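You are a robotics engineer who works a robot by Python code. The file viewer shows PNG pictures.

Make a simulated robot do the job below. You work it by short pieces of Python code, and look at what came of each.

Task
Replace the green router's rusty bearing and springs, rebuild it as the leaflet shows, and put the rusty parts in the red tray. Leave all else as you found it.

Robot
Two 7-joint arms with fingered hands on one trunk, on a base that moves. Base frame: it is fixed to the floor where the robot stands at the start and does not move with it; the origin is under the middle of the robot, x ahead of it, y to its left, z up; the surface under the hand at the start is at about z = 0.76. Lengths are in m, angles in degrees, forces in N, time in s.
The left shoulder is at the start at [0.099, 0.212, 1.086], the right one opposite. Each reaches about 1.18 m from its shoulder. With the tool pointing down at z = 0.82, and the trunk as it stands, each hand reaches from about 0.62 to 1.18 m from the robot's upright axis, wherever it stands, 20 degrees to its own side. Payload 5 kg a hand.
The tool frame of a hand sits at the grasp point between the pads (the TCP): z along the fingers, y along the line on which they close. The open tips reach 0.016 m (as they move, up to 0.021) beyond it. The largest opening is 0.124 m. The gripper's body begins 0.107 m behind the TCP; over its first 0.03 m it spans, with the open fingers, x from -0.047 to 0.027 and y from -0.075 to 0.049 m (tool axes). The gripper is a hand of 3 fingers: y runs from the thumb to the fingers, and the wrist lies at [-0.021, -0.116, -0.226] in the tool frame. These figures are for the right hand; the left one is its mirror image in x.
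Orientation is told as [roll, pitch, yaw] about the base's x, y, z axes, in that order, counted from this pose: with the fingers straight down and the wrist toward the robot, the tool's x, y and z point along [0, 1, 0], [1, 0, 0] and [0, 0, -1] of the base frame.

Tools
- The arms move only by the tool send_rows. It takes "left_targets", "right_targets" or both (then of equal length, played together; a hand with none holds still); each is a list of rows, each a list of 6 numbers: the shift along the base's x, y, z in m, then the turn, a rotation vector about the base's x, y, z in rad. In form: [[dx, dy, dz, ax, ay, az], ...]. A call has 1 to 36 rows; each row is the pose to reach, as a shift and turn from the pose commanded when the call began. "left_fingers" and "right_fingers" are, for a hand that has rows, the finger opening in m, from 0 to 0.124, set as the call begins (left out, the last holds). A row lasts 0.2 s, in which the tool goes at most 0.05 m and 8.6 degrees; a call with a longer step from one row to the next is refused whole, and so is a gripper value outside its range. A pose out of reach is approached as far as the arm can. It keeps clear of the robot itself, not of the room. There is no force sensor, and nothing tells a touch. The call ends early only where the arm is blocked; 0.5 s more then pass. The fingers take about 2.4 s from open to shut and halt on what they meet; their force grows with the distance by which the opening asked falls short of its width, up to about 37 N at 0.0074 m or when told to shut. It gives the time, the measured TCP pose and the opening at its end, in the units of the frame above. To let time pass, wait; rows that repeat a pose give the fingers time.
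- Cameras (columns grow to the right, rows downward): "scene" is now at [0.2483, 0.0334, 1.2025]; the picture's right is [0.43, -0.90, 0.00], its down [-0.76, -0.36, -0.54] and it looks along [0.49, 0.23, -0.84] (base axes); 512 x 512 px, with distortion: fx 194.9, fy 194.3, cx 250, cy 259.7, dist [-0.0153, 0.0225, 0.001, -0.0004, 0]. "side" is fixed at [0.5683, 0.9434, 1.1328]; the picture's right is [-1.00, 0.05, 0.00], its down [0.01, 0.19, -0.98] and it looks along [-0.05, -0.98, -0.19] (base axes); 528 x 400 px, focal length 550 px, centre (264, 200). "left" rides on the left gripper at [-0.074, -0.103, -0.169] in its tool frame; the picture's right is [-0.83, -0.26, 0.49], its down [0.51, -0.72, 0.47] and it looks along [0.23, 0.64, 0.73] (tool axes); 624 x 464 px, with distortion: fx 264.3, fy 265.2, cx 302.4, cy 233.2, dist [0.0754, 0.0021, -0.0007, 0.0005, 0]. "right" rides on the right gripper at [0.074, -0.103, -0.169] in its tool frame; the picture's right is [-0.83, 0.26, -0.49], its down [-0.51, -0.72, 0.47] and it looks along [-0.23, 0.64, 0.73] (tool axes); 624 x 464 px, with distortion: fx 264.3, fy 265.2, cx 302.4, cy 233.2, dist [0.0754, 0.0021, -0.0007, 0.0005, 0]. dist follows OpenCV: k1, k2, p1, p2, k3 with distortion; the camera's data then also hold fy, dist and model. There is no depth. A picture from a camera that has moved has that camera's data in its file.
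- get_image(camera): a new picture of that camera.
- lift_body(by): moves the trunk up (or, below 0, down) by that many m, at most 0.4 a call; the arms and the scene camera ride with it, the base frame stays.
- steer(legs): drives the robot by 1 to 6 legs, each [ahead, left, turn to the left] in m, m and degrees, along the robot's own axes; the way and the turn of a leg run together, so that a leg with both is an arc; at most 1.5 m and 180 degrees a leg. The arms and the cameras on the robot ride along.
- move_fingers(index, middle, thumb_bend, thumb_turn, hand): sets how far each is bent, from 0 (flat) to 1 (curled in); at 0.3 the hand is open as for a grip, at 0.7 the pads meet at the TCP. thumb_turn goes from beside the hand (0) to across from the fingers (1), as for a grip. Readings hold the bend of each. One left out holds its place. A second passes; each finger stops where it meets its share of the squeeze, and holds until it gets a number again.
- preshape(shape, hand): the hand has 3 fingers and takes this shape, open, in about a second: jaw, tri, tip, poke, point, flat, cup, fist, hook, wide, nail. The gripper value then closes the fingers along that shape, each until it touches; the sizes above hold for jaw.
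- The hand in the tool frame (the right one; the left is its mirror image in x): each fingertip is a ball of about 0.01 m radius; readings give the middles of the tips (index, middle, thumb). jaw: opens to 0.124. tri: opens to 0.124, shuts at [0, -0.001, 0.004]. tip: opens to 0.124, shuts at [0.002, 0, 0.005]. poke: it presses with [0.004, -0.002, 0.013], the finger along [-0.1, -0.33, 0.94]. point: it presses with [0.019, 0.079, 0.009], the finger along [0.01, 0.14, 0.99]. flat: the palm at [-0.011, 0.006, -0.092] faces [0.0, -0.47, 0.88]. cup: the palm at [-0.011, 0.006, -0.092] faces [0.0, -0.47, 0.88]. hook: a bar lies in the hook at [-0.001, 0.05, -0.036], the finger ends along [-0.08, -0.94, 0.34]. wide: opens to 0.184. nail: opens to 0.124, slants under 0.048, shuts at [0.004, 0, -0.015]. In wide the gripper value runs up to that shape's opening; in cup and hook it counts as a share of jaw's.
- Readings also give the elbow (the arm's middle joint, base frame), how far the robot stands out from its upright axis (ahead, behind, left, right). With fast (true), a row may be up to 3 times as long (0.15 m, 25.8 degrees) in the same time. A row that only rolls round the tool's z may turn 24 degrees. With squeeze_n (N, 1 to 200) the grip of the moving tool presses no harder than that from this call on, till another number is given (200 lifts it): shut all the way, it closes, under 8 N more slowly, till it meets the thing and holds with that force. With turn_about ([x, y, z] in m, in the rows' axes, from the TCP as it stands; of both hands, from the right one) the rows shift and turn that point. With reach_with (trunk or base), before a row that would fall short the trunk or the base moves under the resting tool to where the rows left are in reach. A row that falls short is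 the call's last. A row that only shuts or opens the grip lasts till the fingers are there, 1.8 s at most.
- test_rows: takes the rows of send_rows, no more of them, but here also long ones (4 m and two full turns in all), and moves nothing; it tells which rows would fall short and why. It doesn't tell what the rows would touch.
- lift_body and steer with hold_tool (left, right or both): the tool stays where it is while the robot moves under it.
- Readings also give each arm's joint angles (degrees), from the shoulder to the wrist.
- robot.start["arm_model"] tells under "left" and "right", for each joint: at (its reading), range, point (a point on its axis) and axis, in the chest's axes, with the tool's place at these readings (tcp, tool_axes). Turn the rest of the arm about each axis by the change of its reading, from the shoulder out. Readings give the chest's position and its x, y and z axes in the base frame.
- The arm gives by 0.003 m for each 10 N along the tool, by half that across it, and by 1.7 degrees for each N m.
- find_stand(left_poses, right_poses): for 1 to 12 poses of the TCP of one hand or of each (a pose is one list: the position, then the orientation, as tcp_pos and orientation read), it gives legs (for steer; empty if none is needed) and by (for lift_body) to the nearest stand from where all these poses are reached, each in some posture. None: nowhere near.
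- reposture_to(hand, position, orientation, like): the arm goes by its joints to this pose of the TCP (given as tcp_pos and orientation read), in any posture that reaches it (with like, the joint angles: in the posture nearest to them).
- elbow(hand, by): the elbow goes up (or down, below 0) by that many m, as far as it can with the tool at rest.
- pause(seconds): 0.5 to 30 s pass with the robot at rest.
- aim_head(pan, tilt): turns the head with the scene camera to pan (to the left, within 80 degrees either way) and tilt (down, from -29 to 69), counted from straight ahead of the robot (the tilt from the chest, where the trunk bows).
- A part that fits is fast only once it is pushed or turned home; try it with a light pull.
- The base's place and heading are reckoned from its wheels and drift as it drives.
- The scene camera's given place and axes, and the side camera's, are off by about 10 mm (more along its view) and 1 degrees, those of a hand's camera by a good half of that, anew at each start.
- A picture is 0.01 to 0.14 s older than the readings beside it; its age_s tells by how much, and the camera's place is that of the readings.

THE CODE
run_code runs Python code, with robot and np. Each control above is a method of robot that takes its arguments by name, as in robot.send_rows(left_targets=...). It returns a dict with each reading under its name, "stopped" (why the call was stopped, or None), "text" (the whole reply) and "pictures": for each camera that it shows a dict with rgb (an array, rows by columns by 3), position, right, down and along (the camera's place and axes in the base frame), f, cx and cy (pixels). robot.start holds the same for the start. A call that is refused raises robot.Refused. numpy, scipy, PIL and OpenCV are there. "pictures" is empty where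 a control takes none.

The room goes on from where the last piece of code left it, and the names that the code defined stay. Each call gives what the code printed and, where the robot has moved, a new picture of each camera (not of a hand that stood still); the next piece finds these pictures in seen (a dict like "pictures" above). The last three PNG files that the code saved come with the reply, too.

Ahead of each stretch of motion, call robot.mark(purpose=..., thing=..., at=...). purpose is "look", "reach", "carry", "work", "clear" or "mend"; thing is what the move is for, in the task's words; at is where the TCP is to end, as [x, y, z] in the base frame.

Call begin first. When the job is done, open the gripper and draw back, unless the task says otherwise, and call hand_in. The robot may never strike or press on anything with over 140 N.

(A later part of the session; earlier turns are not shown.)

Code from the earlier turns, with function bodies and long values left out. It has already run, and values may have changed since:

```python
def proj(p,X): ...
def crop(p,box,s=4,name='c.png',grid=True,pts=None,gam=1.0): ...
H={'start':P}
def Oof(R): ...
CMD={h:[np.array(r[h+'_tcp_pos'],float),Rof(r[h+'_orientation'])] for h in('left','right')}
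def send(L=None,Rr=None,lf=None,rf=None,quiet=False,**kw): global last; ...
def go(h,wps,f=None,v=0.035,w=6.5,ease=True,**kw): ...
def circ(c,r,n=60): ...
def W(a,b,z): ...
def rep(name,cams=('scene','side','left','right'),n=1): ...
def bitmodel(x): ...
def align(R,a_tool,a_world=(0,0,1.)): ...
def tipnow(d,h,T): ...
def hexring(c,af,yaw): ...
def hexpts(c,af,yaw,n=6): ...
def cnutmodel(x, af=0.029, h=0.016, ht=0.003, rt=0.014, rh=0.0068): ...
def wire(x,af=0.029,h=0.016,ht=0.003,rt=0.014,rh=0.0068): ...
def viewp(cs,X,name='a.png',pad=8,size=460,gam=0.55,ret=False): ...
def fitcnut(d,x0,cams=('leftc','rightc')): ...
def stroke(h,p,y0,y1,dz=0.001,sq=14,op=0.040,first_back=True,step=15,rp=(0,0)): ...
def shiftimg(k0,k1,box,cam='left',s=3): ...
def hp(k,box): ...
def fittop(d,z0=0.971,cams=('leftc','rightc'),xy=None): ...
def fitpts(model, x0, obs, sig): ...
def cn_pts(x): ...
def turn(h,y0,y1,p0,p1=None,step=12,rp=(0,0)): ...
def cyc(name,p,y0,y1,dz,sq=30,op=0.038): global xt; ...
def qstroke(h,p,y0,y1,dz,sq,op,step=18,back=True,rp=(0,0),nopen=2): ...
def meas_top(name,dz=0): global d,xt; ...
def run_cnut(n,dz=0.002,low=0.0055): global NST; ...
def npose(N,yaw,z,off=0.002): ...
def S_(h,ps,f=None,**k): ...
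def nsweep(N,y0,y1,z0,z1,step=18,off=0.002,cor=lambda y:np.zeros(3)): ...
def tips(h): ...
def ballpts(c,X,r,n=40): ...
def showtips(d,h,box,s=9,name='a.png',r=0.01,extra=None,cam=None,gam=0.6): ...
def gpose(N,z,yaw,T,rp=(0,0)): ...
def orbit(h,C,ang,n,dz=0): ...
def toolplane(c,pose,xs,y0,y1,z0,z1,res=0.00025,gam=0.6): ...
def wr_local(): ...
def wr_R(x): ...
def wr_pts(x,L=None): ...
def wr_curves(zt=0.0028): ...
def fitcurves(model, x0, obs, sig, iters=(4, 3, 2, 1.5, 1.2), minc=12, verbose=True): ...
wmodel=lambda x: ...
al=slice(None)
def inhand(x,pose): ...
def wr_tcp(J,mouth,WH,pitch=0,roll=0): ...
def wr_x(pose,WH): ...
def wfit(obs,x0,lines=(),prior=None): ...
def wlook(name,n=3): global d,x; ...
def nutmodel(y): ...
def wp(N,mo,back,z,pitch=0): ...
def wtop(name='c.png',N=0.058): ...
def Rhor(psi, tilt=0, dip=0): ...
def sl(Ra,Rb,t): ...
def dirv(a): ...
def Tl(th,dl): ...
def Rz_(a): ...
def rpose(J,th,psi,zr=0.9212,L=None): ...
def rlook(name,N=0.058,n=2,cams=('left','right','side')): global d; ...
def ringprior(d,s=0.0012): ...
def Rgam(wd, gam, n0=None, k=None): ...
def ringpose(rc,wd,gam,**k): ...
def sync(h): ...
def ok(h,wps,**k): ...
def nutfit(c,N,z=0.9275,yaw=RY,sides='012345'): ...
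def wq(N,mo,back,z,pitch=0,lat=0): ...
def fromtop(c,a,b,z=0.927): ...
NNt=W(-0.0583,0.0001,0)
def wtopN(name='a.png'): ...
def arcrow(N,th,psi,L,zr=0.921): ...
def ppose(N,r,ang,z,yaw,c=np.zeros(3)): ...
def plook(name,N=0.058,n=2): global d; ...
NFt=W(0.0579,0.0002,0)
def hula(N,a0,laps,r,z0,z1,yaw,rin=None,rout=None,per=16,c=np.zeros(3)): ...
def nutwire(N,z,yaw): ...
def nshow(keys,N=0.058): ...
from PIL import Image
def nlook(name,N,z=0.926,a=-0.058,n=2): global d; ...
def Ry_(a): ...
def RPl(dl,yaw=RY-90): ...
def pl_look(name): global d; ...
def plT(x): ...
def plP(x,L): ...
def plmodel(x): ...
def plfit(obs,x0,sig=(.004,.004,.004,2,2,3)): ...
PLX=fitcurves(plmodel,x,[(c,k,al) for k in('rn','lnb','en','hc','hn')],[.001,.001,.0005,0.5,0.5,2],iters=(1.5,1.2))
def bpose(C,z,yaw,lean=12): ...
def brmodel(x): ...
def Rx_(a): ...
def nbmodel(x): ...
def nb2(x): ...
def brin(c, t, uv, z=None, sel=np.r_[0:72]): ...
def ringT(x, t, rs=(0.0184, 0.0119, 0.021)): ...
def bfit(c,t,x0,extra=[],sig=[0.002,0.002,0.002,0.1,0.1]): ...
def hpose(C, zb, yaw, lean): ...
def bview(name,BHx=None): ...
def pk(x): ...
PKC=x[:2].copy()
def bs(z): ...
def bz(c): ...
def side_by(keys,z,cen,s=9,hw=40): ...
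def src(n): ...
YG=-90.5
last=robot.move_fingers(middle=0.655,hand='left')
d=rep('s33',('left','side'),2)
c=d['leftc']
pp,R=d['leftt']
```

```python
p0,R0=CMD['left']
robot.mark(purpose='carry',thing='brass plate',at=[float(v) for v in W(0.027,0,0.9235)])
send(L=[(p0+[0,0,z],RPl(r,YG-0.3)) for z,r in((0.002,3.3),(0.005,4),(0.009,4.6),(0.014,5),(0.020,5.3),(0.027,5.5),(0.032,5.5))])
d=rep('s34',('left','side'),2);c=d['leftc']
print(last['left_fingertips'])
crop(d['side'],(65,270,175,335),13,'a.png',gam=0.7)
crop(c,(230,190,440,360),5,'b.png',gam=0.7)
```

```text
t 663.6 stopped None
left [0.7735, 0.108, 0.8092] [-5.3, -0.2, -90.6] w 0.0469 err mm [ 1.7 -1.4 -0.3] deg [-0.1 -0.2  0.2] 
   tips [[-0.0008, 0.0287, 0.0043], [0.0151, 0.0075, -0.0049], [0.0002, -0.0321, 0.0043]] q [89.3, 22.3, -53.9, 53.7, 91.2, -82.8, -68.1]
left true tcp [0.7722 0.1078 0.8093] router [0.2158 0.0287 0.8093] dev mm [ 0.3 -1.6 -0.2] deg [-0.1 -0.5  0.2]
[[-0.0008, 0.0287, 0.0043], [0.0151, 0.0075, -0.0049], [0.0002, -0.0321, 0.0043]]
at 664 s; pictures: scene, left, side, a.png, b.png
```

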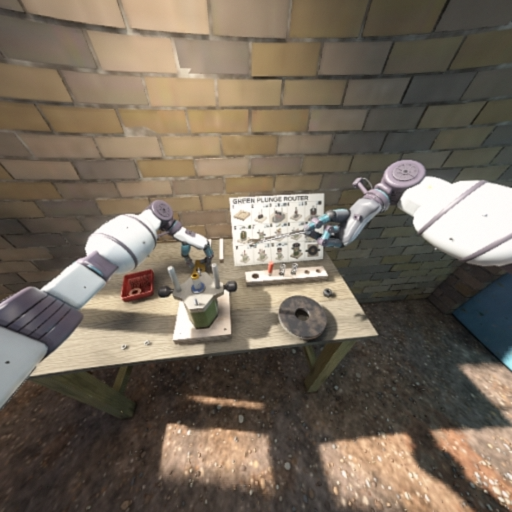

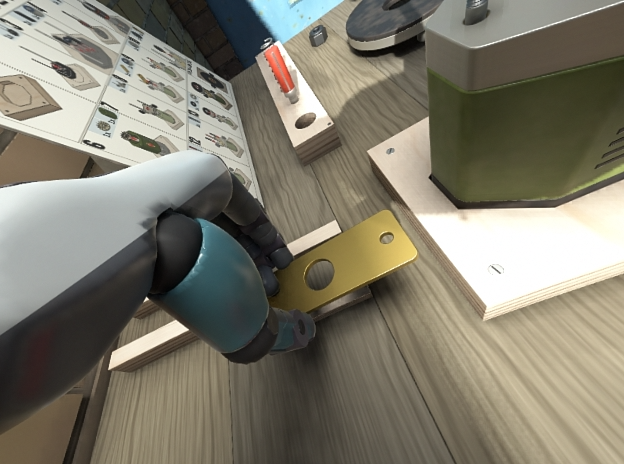

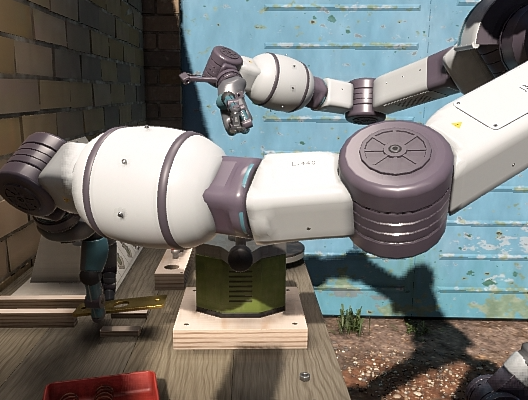

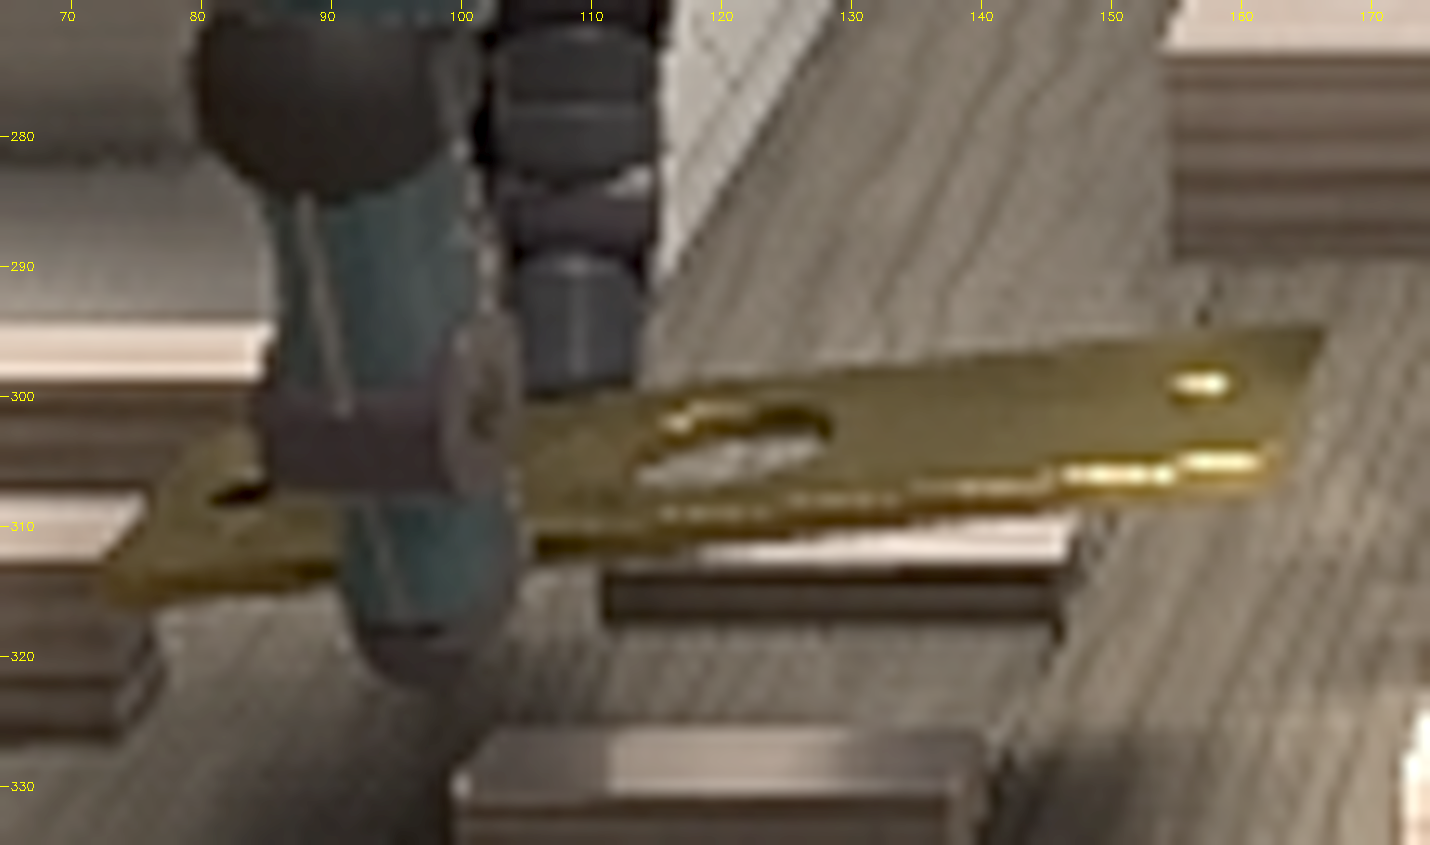

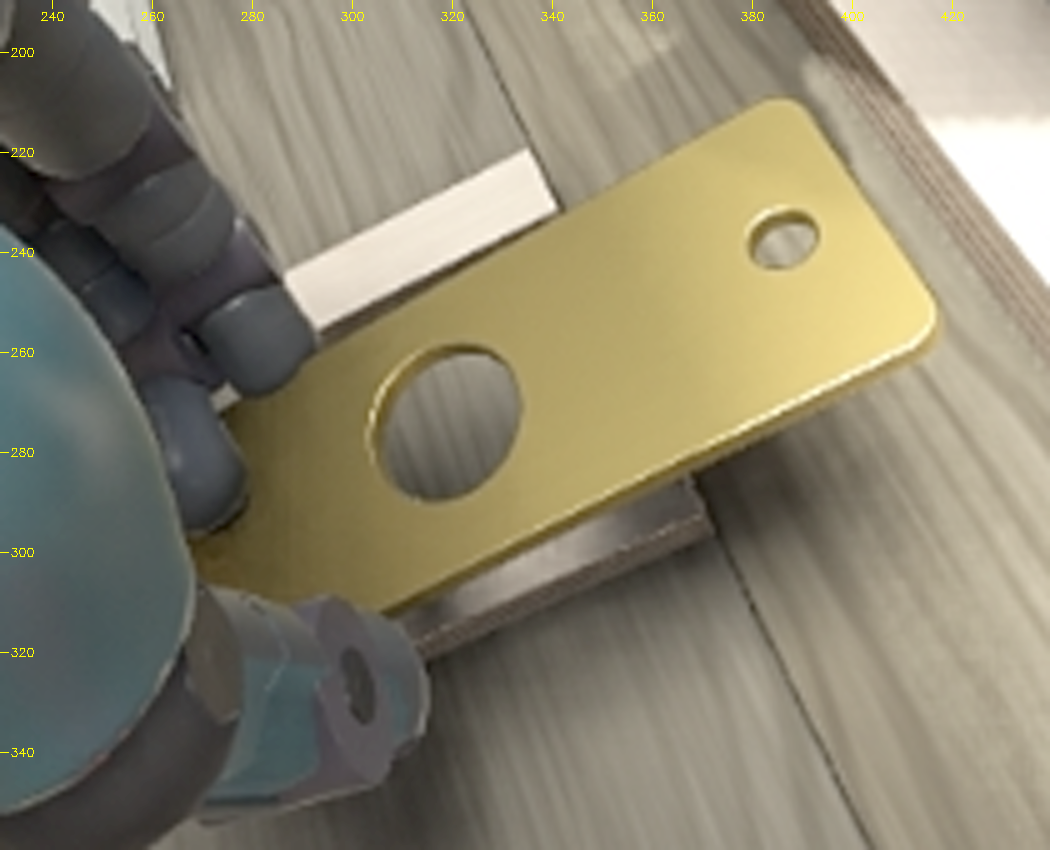

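```python
p0,R0=CMD['left']
PHV=np.r_[PKC,0]+W(0.0270,-0.0016,0.9835)-W(0,0,0)
YP=-90.3
wps=[(p0+[-0.002,-0.005,0.10],RPl(2,YP)),(np.array([0.745,0.09,0.985]),RPl(0.5,YP)),(PHV+[0.06,-0.001,0.012],RPl(0.3,YP)),(PHV+[0.012,0,0.008],RPl(0.3,YP)),(PHV,RPl(0.3,YP),0.008)]
if ok('left',wps):
    go('left',wps,v=0.025,w=4)
    d=rep('s35',('left','side','right'),2);c=d['leftc']
    crop(d['side'],(180,150,310,250),10,'a.png',gam=0.7)
    crop(c,(230,190,440,360),6,'b.png',gam=0.7)
    m=proj(d['rightc'],W(0,0,0.96))[0].astype(int);crop(d['rightc'],(m[0]-65,m[1]-45,m[0]+65,m[1]+45),10,'c.png',gam=0.7)
```

```text
t 667.7 stopped None
left [0.5812, 0.0826, 0.9823] [-0.1, -0.1, -90.1] w 0.0469 err mm [-1.1 -0.3 -1.2] deg [-0.1 -0.2  0.2] 
   tips [[-0.0008, 0.0287, 0.0043], [0.0151, 0.0075, -0.0049], [0.0002, -0.0321, 0.0043]] q [86.2, 41.1, -50.2, 104.9, 92.7, -81.9, -35.3]
left true tcp [0.5812 0.0818 0.9828] router [ 0.0256 -0.0025  0.9828] dev mm [-1.  -1.1 -0.7] deg [-0.  -0.3  0.4]
right true tcp [ 0.5577 -0.2334  1.0943] router [ 0.0107 -0.3183  1.0943] dev mm [-0.3  0.2  0.1] deg [ 0.  -0.2  0.1]
at 668 s; pictures: scene, left, side, a.png, b.png, c.png
```

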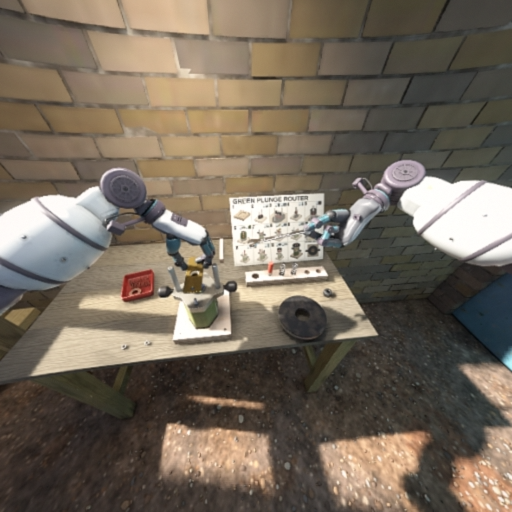

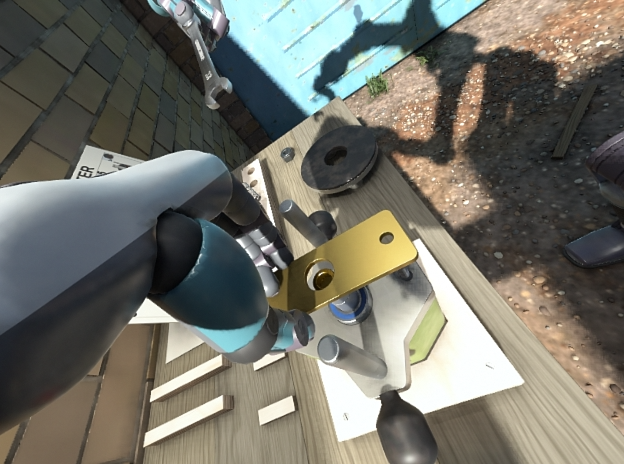

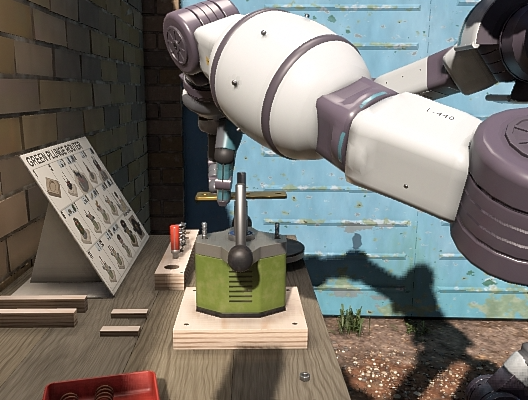

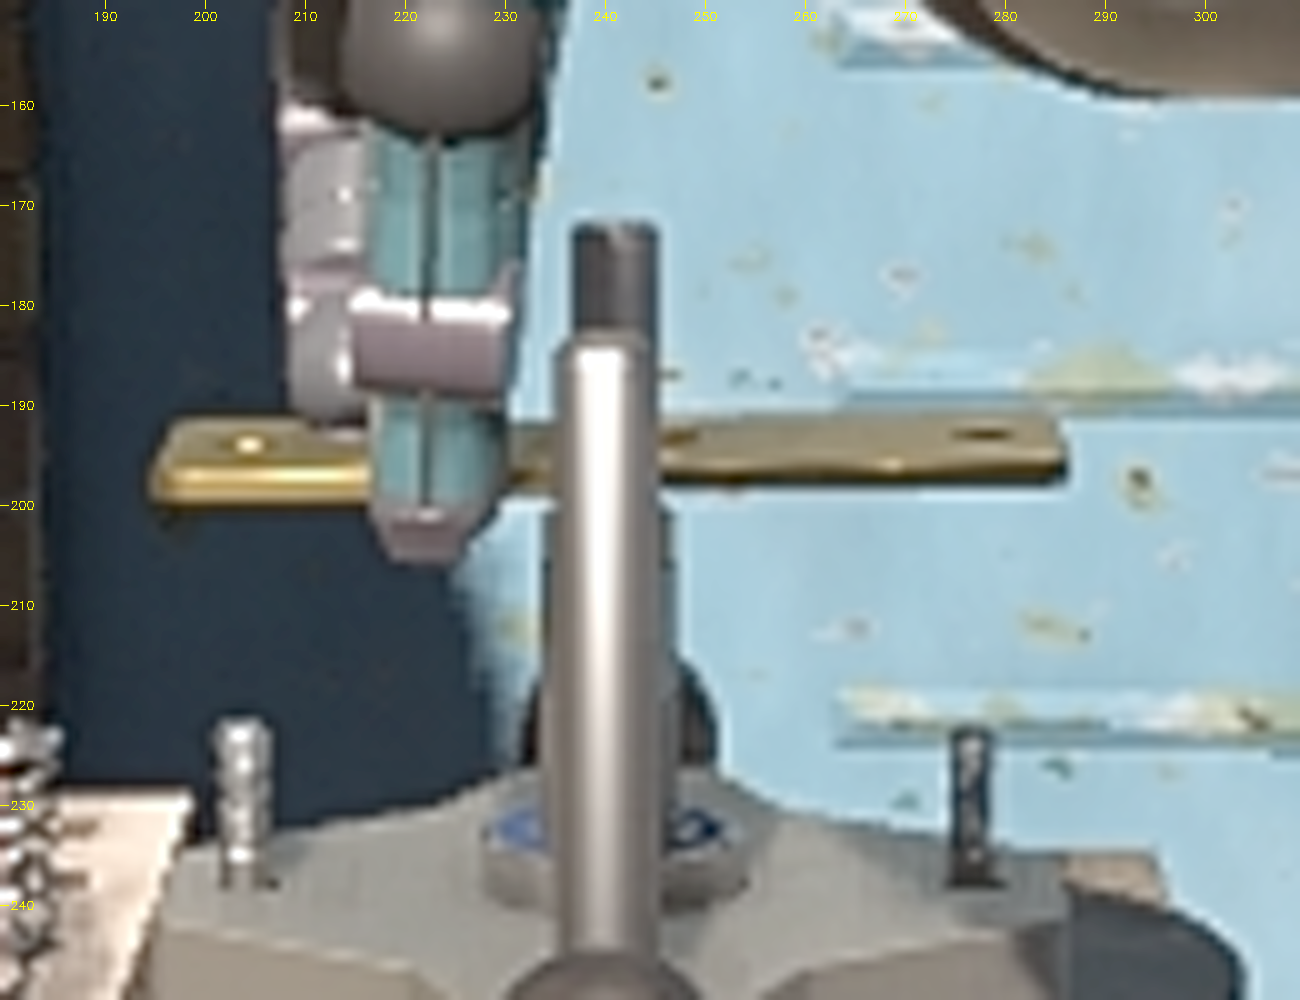

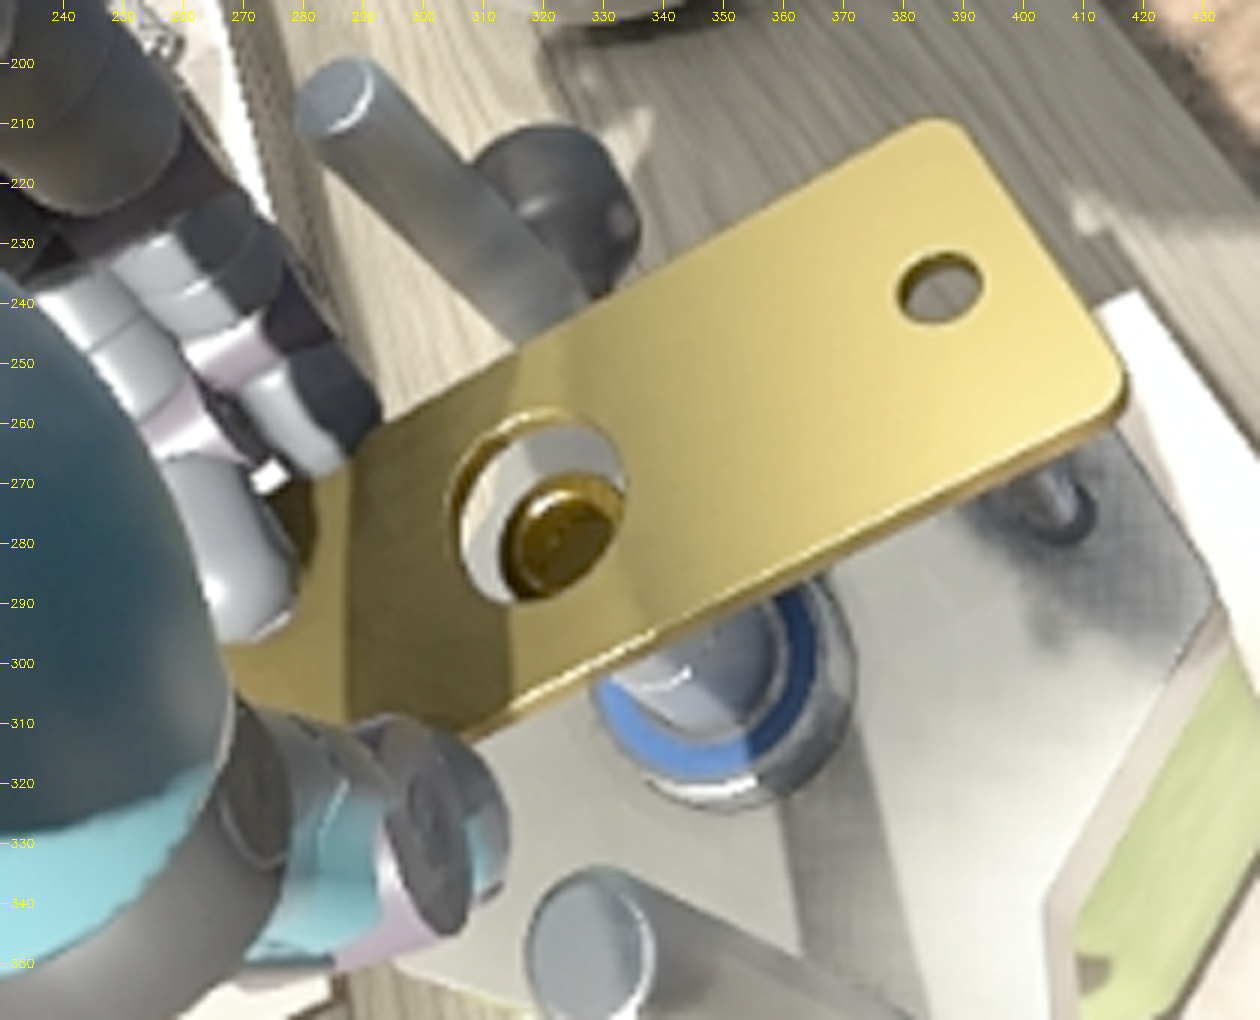

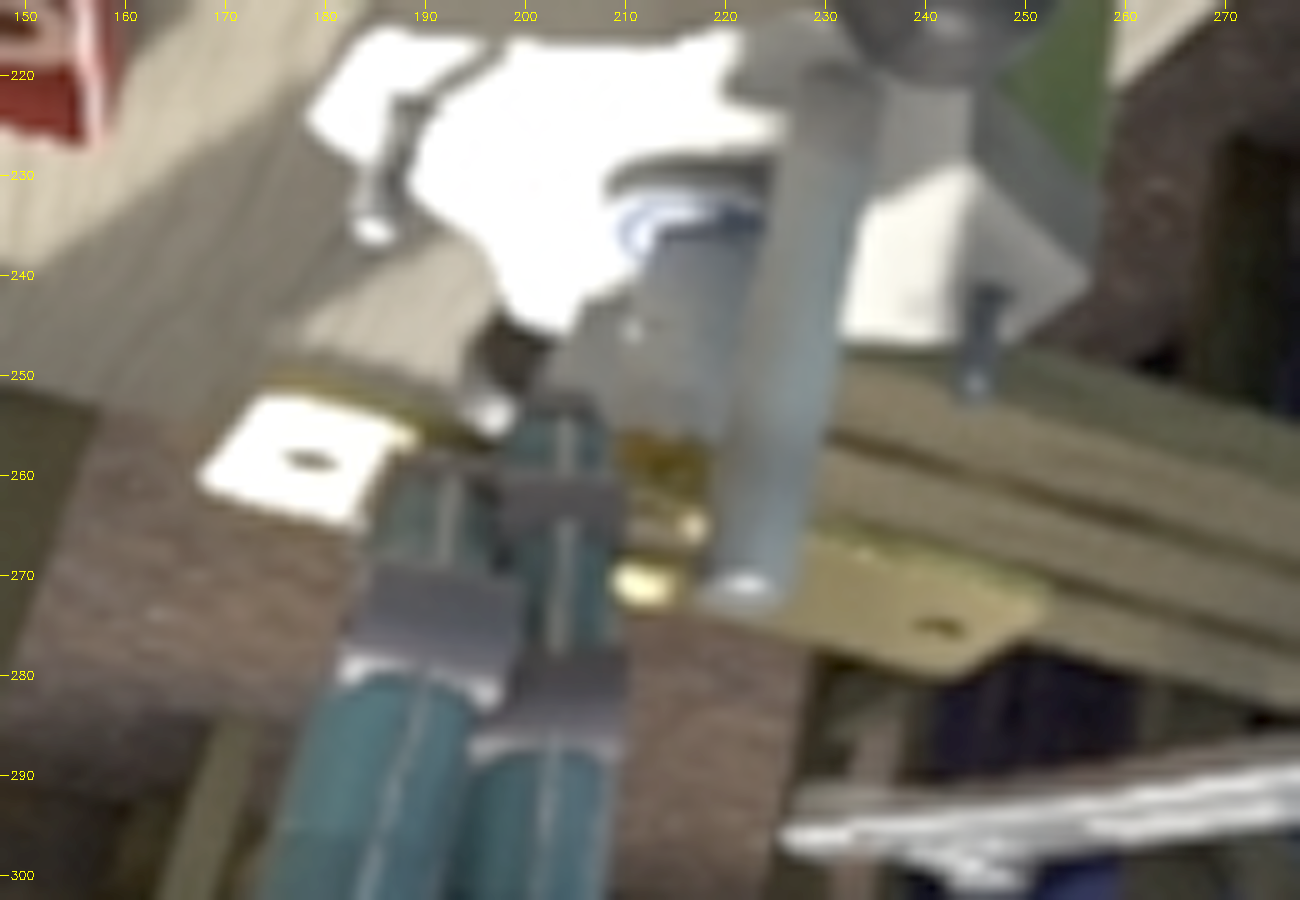

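```python
cs=d['sidec'];cr=d['rightc']
obs=[(c,(386.0,237.3),[-0.058,0,0],0.4),(c,(318.7,273.7),[0,0,0],0.5),(cs,(204.3,193.7),[0.058,0,0],0.6),(cs,(277.7,192.7),[-0.058,0,0],0.6),(cr,(178.7,258.4),[0.058,0,0],0.5),(cr,(241.3,275.2),[-0.058,0,0],0.5)]
x=plfit(obs,np.array([0.554,0.084,0.981,0,1,-1.5]))
x2=fitcurves(plmodel,x,[(c,k,al) for k in('rn','lnb','en','hc','hn')],[.001,.001,.0005,1,0.5,1],iters=(1.5,1.2));print(x2)
crop(c,(280,200,430,330),8,'a.png',gam=0.7,pts=proj(c,np.vstack(list(plmodel(x2).values())+[circ(np.r_[PKC,0.9675],0.0095,24),circ(np.r_[PKC,0.907],0.0218,36),circ(np.r_[NNt[:2],0.907],0.004,12)])))
for nm,N in(('far',NFt),('near',NNt)):
    X=np.r_[N[:2],0.933];print(nm,N,proj(cs,X).round(1),proj(cr,X).round(1))
print(plP(x,[[0.058,0,0],[-0.058,0,0]]),plP(x2,[[0.058,0,0],[-0.058,0,0]]))
# studs from the last left pictures
for k in('s24','s27'):
    cc=H[k]['leftc'];print(k,proj(cc,np.r_[NNt[:2],0.933]).round(1),proj(cc,np.r_[NFt[:2],0.933]).round(1))
cc=H['s27']['leftc'];T=[]
for N in(NNt,NFt):
    u=proj(cc,np.r_[N[:2],0.925])[0];T.append(crop(cc,(u[0]-20,u[1]-20,u[0]+20,u[1]+20),16,None,pts=proj(cc,np.vstack([circ(np.r_[N[:2],0.933],0.004,16),circ(np.r_[N[:2],0.907],0.004,16)])),gam=0.9)[:620,:620])
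Image.fromarray(np.hstack(T)).save('b.png')
```

```text
[ 0.5548  0.0837  0.9789  0.      0.843  -1.2626] [-0.3  0.4 -0.3  0.   0.   0.5  0.2  0.1  0.6  0.5  1.2  0.5  0.2 -0.1 -0.5  0.  -0.1  0.1]
fit n [14, 3, 12, 20, 28] med px 0.25
[ 0.5545  0.0834  0.9796 -1.1786  1.4243 -2.4351]
far [0.6136 0.0836 0.    ] [[204.2 222. ]] [[185.3 235.6]]
near [0.4974 0.0867 0.    ] [[277.2 221.8]] [[244.9 253.7]]
[[0.6127 0.0824 0.9781]
 [0.4968 0.085  0.9798]] [[0.6125 0.0809 0.9782]
 [0.4966 0.0859 0.9811]]
s24 [[338.3 333.9]] [[243.8 242.5]]
s27 [[425.6 358.9]] [[320.7 296.3]]
at 668 s; pictures: a.png, b.png
```

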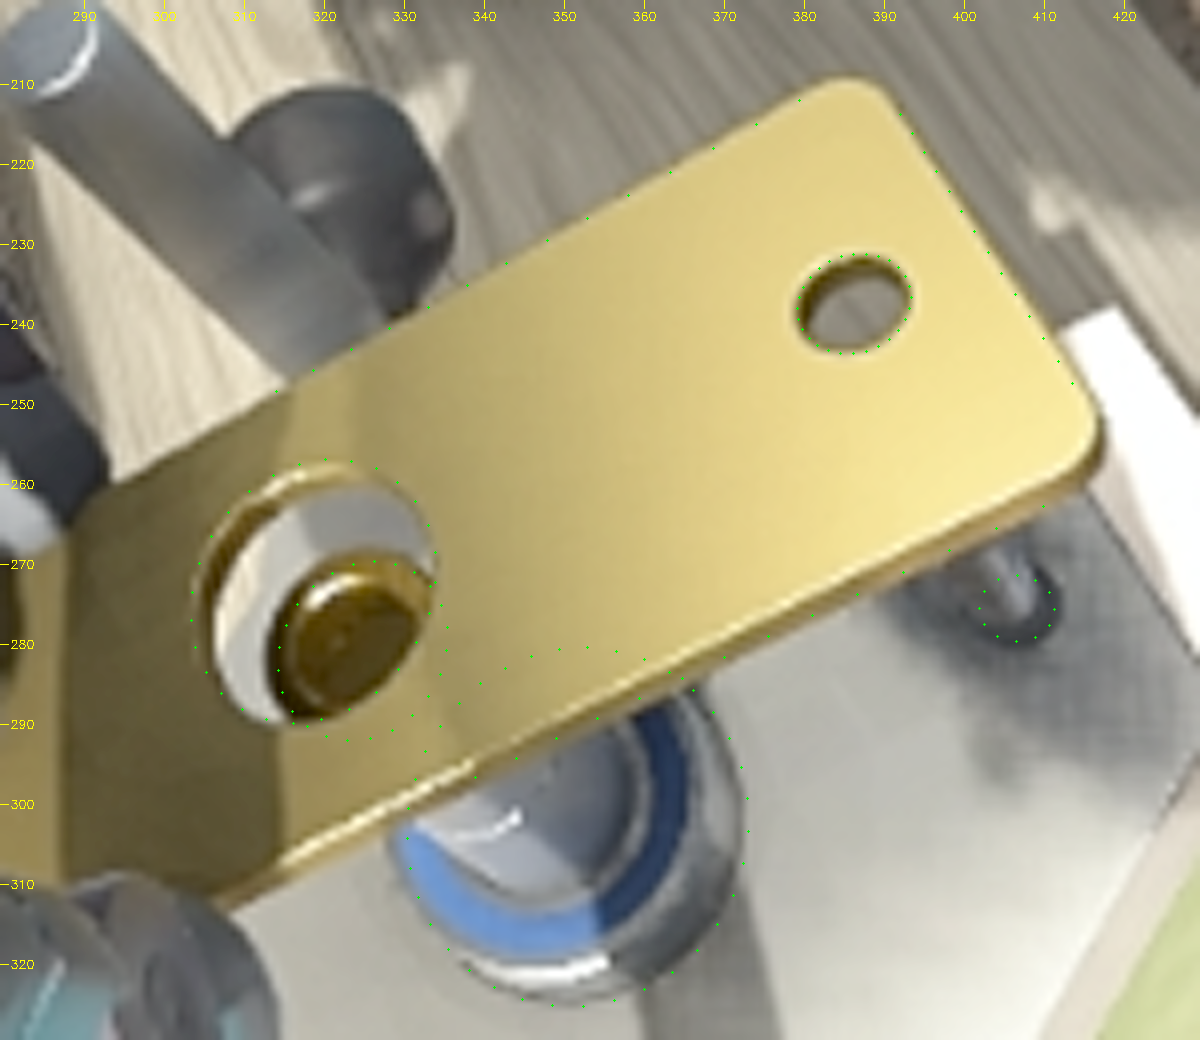

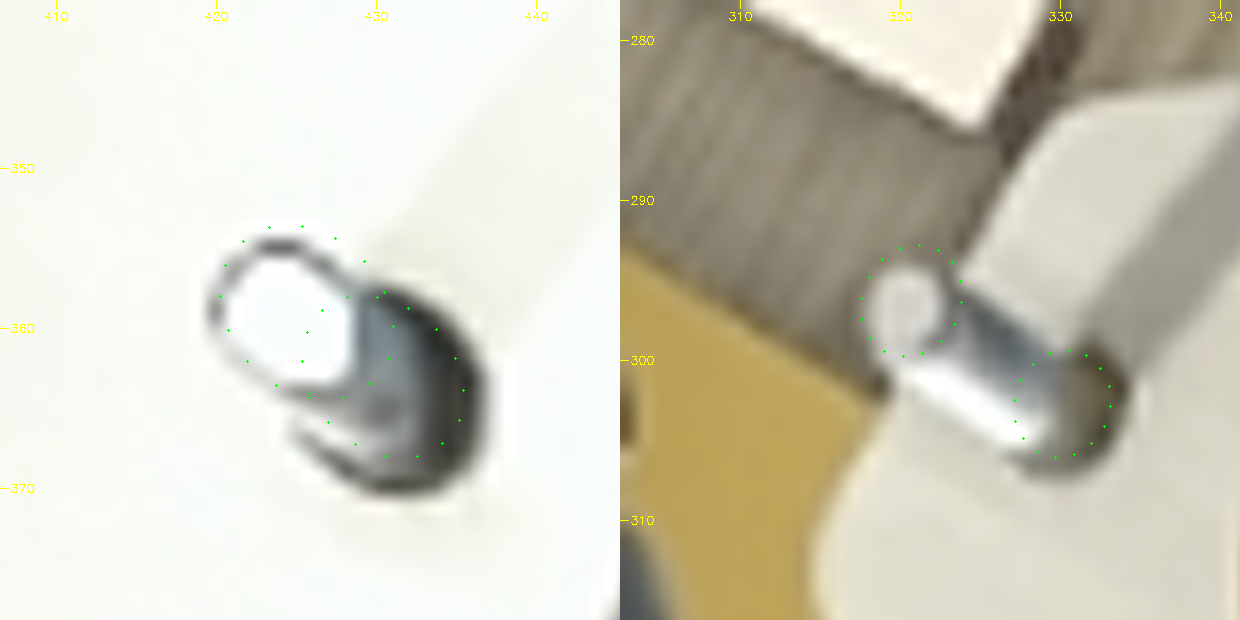

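```python
p0,R0=CMD['left']
P1=p0+[0.0008,0.0016,0]
go('left',[(P1+[0,0,-0.005],None,0.003),(P1+[0,0,-0.030],None,0.007),(P1+[0,0,-0.0365],None,0.004)],ease=False)
def plview(name,zc):
    global d,c,cs,cr
    d=rep(name,('left','side','right'),2);c=d['leftc'];cs=d['sidec'];cr=d['rightc']
    m=proj(cs,W(0,0,zc))[0].astype(int);crop(d['side'],(185,m[1]-45,295,m[1]+25),12,'a.png',gam=0.7)
    crop(c,(280,200,430,330),8,'b.png',gam=0.7,pts=proj(c,np.vstack([circ(np.r_[NNt[:2],0.933],0.004,12)])))
    m=proj(cr,W(0,0,zc))[0].astype(int);crop(cr,(m[0]-55,m[1]-30,m[0]+55,m[1]+30),12,'c.png',gam=0.9)
plview('s36',0.94)
```

```text
t 669.5 stopped None
left [0.5849, 0.0858, 0.9458] [-0.1, -0.1, -90.2] w 0.0469 err mm [ 1.8  1.3 -1.2] deg [-0.1 -0.2  0.1] 
   tips [[-0.0008, 0.0287, 0.0043], [0.0151, 0.0075, -0.0049], [0.0002, -0.0321, 0.0043]] q [83.5, 41.2, -50.8, 104.1, 91.1, -80.0, -37.6]
left true tcp [0.5838 0.0836 0.9456] router [ 0.0281 -0.0007  0.9456] dev mm [ 0.7 -0.9 -1.4] deg [-0.1 -0.3  0.3]
right true tcp [ 0.5579 -0.2332  1.0943] router [ 0.0108 -0.318   1.0943] dev mm [-0.1  0.5  0.1] deg [ 0.  -0.1  0.1]
at 670 s; pictures: scene, left, side, a.png, b.png, c.png
```

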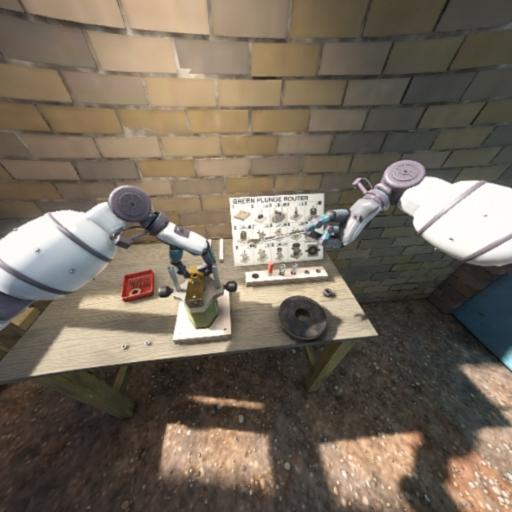

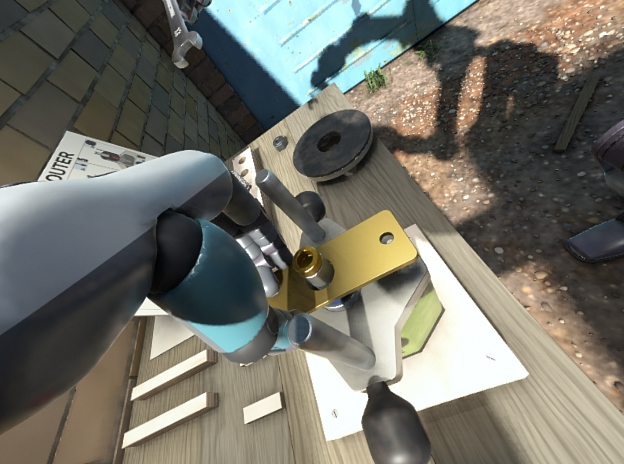

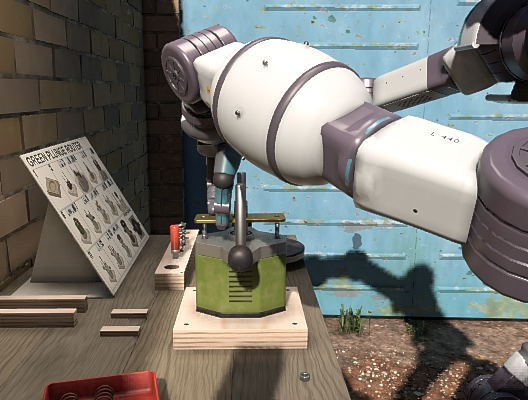

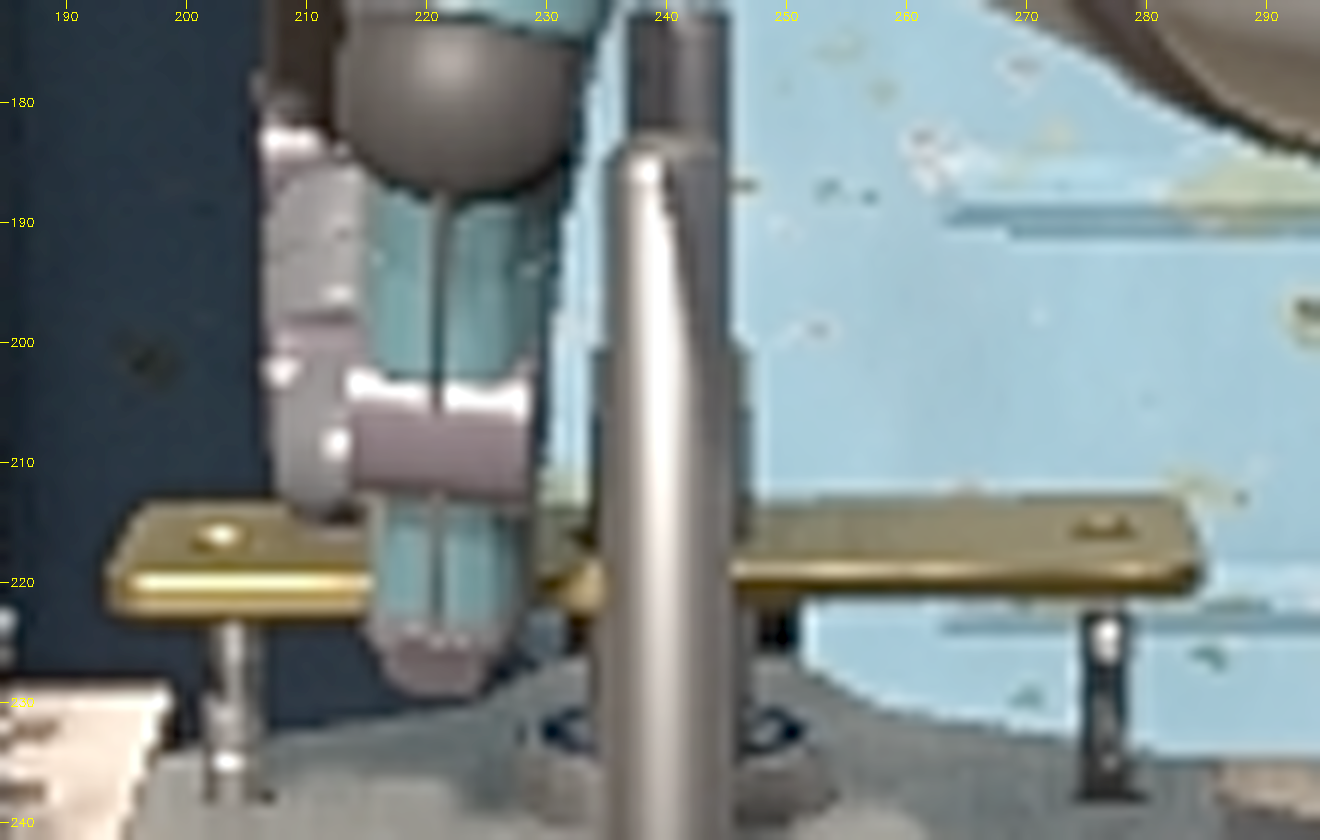

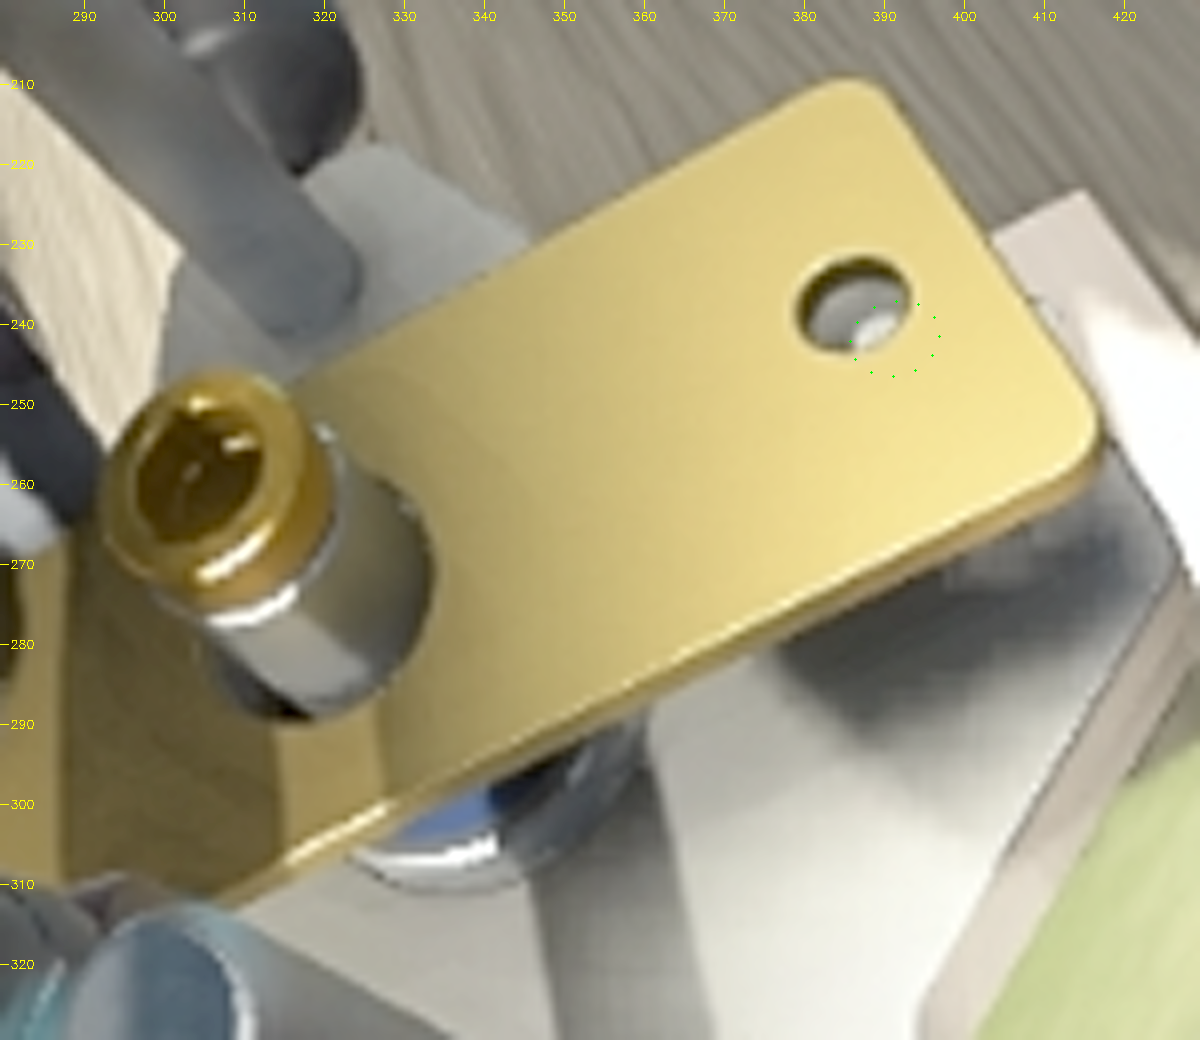

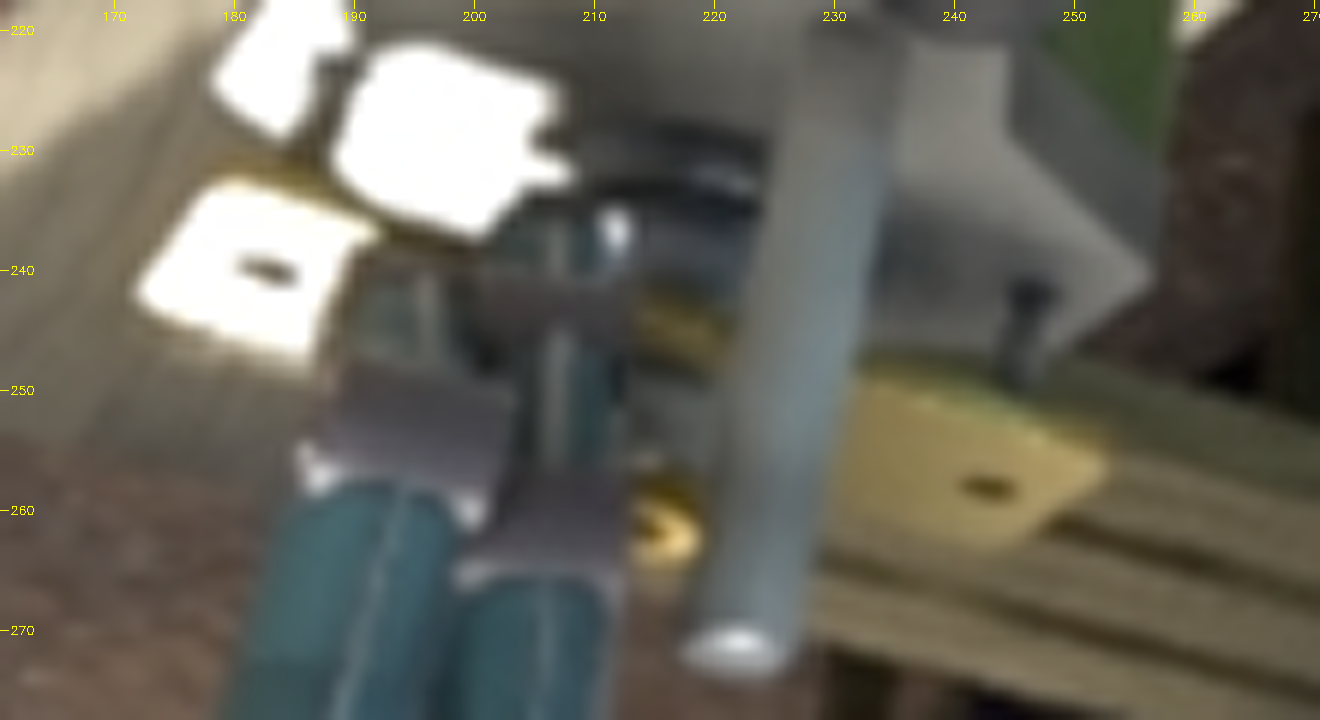

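```python
obs=[(c,(386.0,237.4),[-0.058,0,0],0.4),(c,(318.7,273.7),[0,0,0],0.5),(cs,(202.9,216.2),[0.058,0,0],0.6),(cs,(276.2,215.3),[-0.058,0,0],0.6),(cr,(182.8,240.0),[0.058,0,0],0.5),(cr,(242.9,258.0),[-0.058,0,0],0.5)]
x=plfit(obs,np.array([0.556,0.085,0.942,0,1,-1.7]))
print(plP(x,[[0.058,0,0],[-0.058,0,0]]),NFt,NNt)
# what the plate did on the strip, for its true in-hand yaw
for k in('s28','s33'):
    cc=H[k]['leftc'];xx=fitcurves(plmodel,PLX,[(cc,q,al) for q in('rn','lnb','en','hc','hn')],[.001,.001,.0002,0.2,0.2,2],iters=(1.5,1.2));print(k,xx,Oof(H[k]['leftt'][1]))
print(Oof(d['leftt'][1]))
crop(c,(370,222,405,255),24,'a.png',gam=0.9,pts=proj(c,np.vstack([circ(np.r_[NNt[:2],0.933],0.003,16),circ(plP(x,[-0.058,0,0])[0],0.005,24)])))
```

```text
[ 0.5572  0.0861  0.9428  0.      0.5834 -1.2827] [ 0.2  0.  -0.8  0.1  0.2  0.6 -0.1  0.4  0.4  0.2  0.8  0.4  0.3  0.3  0.2  0.  -0.2  0.1]
[[0.6152 0.0848 0.9422]
 [0.4992 0.0874 0.9434]] [0.6136 0.0836 0.    ] [0.4974 0.0867 0.    ]
fit n [14, 14, 14, 27, 25] med px 0.3
s28 [ 0.7457  0.11    0.7759  0.0162  0.2676 -1.9052] [ -2.8363  -0.133  -90.191 ]
fit n [14, 14, 14, 23, 24] med px 0.34
s33 [ 0.7453  0.1102  0.7758  0.0722  0.2471 -1.5872] [ -2.8975  -0.0752 -90.6792]
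[ -0.0005  -0.1176 -90.0224]
at 670 s; pictures: a.png
```

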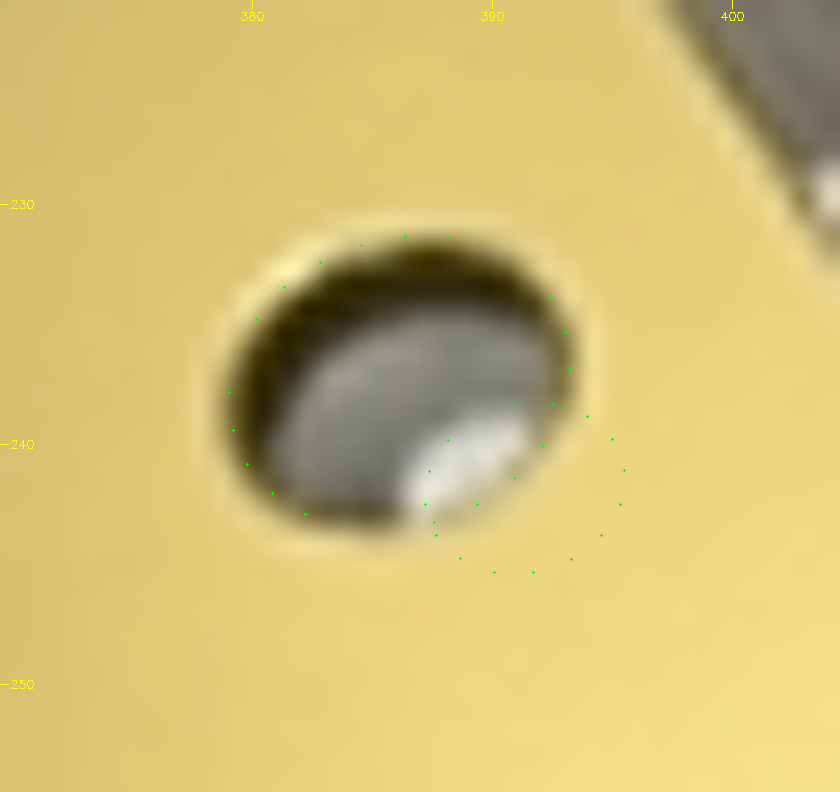

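```python
p0,R0=CMD['left']
P2=p0+[-0.0014,-0.0007,0];R2=RPl(0.2,YP-0.4)
send(L=[(P2+[0,0,z],R2) for z in(-0.001,-0.0025,-0.004,-0.0055,-0.007,-0.0085,-0.010,-0.0115)])
plview('s37',0.93)
```

```text
t 671.5 stopped None
left [0.583, 0.0837, 0.9357] [0.0, -0.1, -90.6] w 0.0469 err mm [ 1.3 -0.1  0.2] deg [-0.1 -0.2  0.1] 
   tips [[-0.0008, 0.0287, 0.0043], [0.0151, 0.0075, -0.0049], [0.0002, -0.0321, 0.0043]] q [82.6, 41.2, -51.1, 104.1, 90.6, -79.5, -38.5]
left true tcp [0.5816 0.083  0.9348] router [ 0.026  -0.0013  0.9348] dev mm [-0.1 -0.8 -0.7] deg [-0.1 -0.3  0.2]
right true tcp [ 0.5578 -0.2333  1.0942] router [ 0.0107 -0.3182  1.0942] dev mm [-0.2  0.3  0. ] deg [ 0.  -0.2  0.1]
at 671 s; pictures: scene, left, side, a.png, b.png, c.png
```

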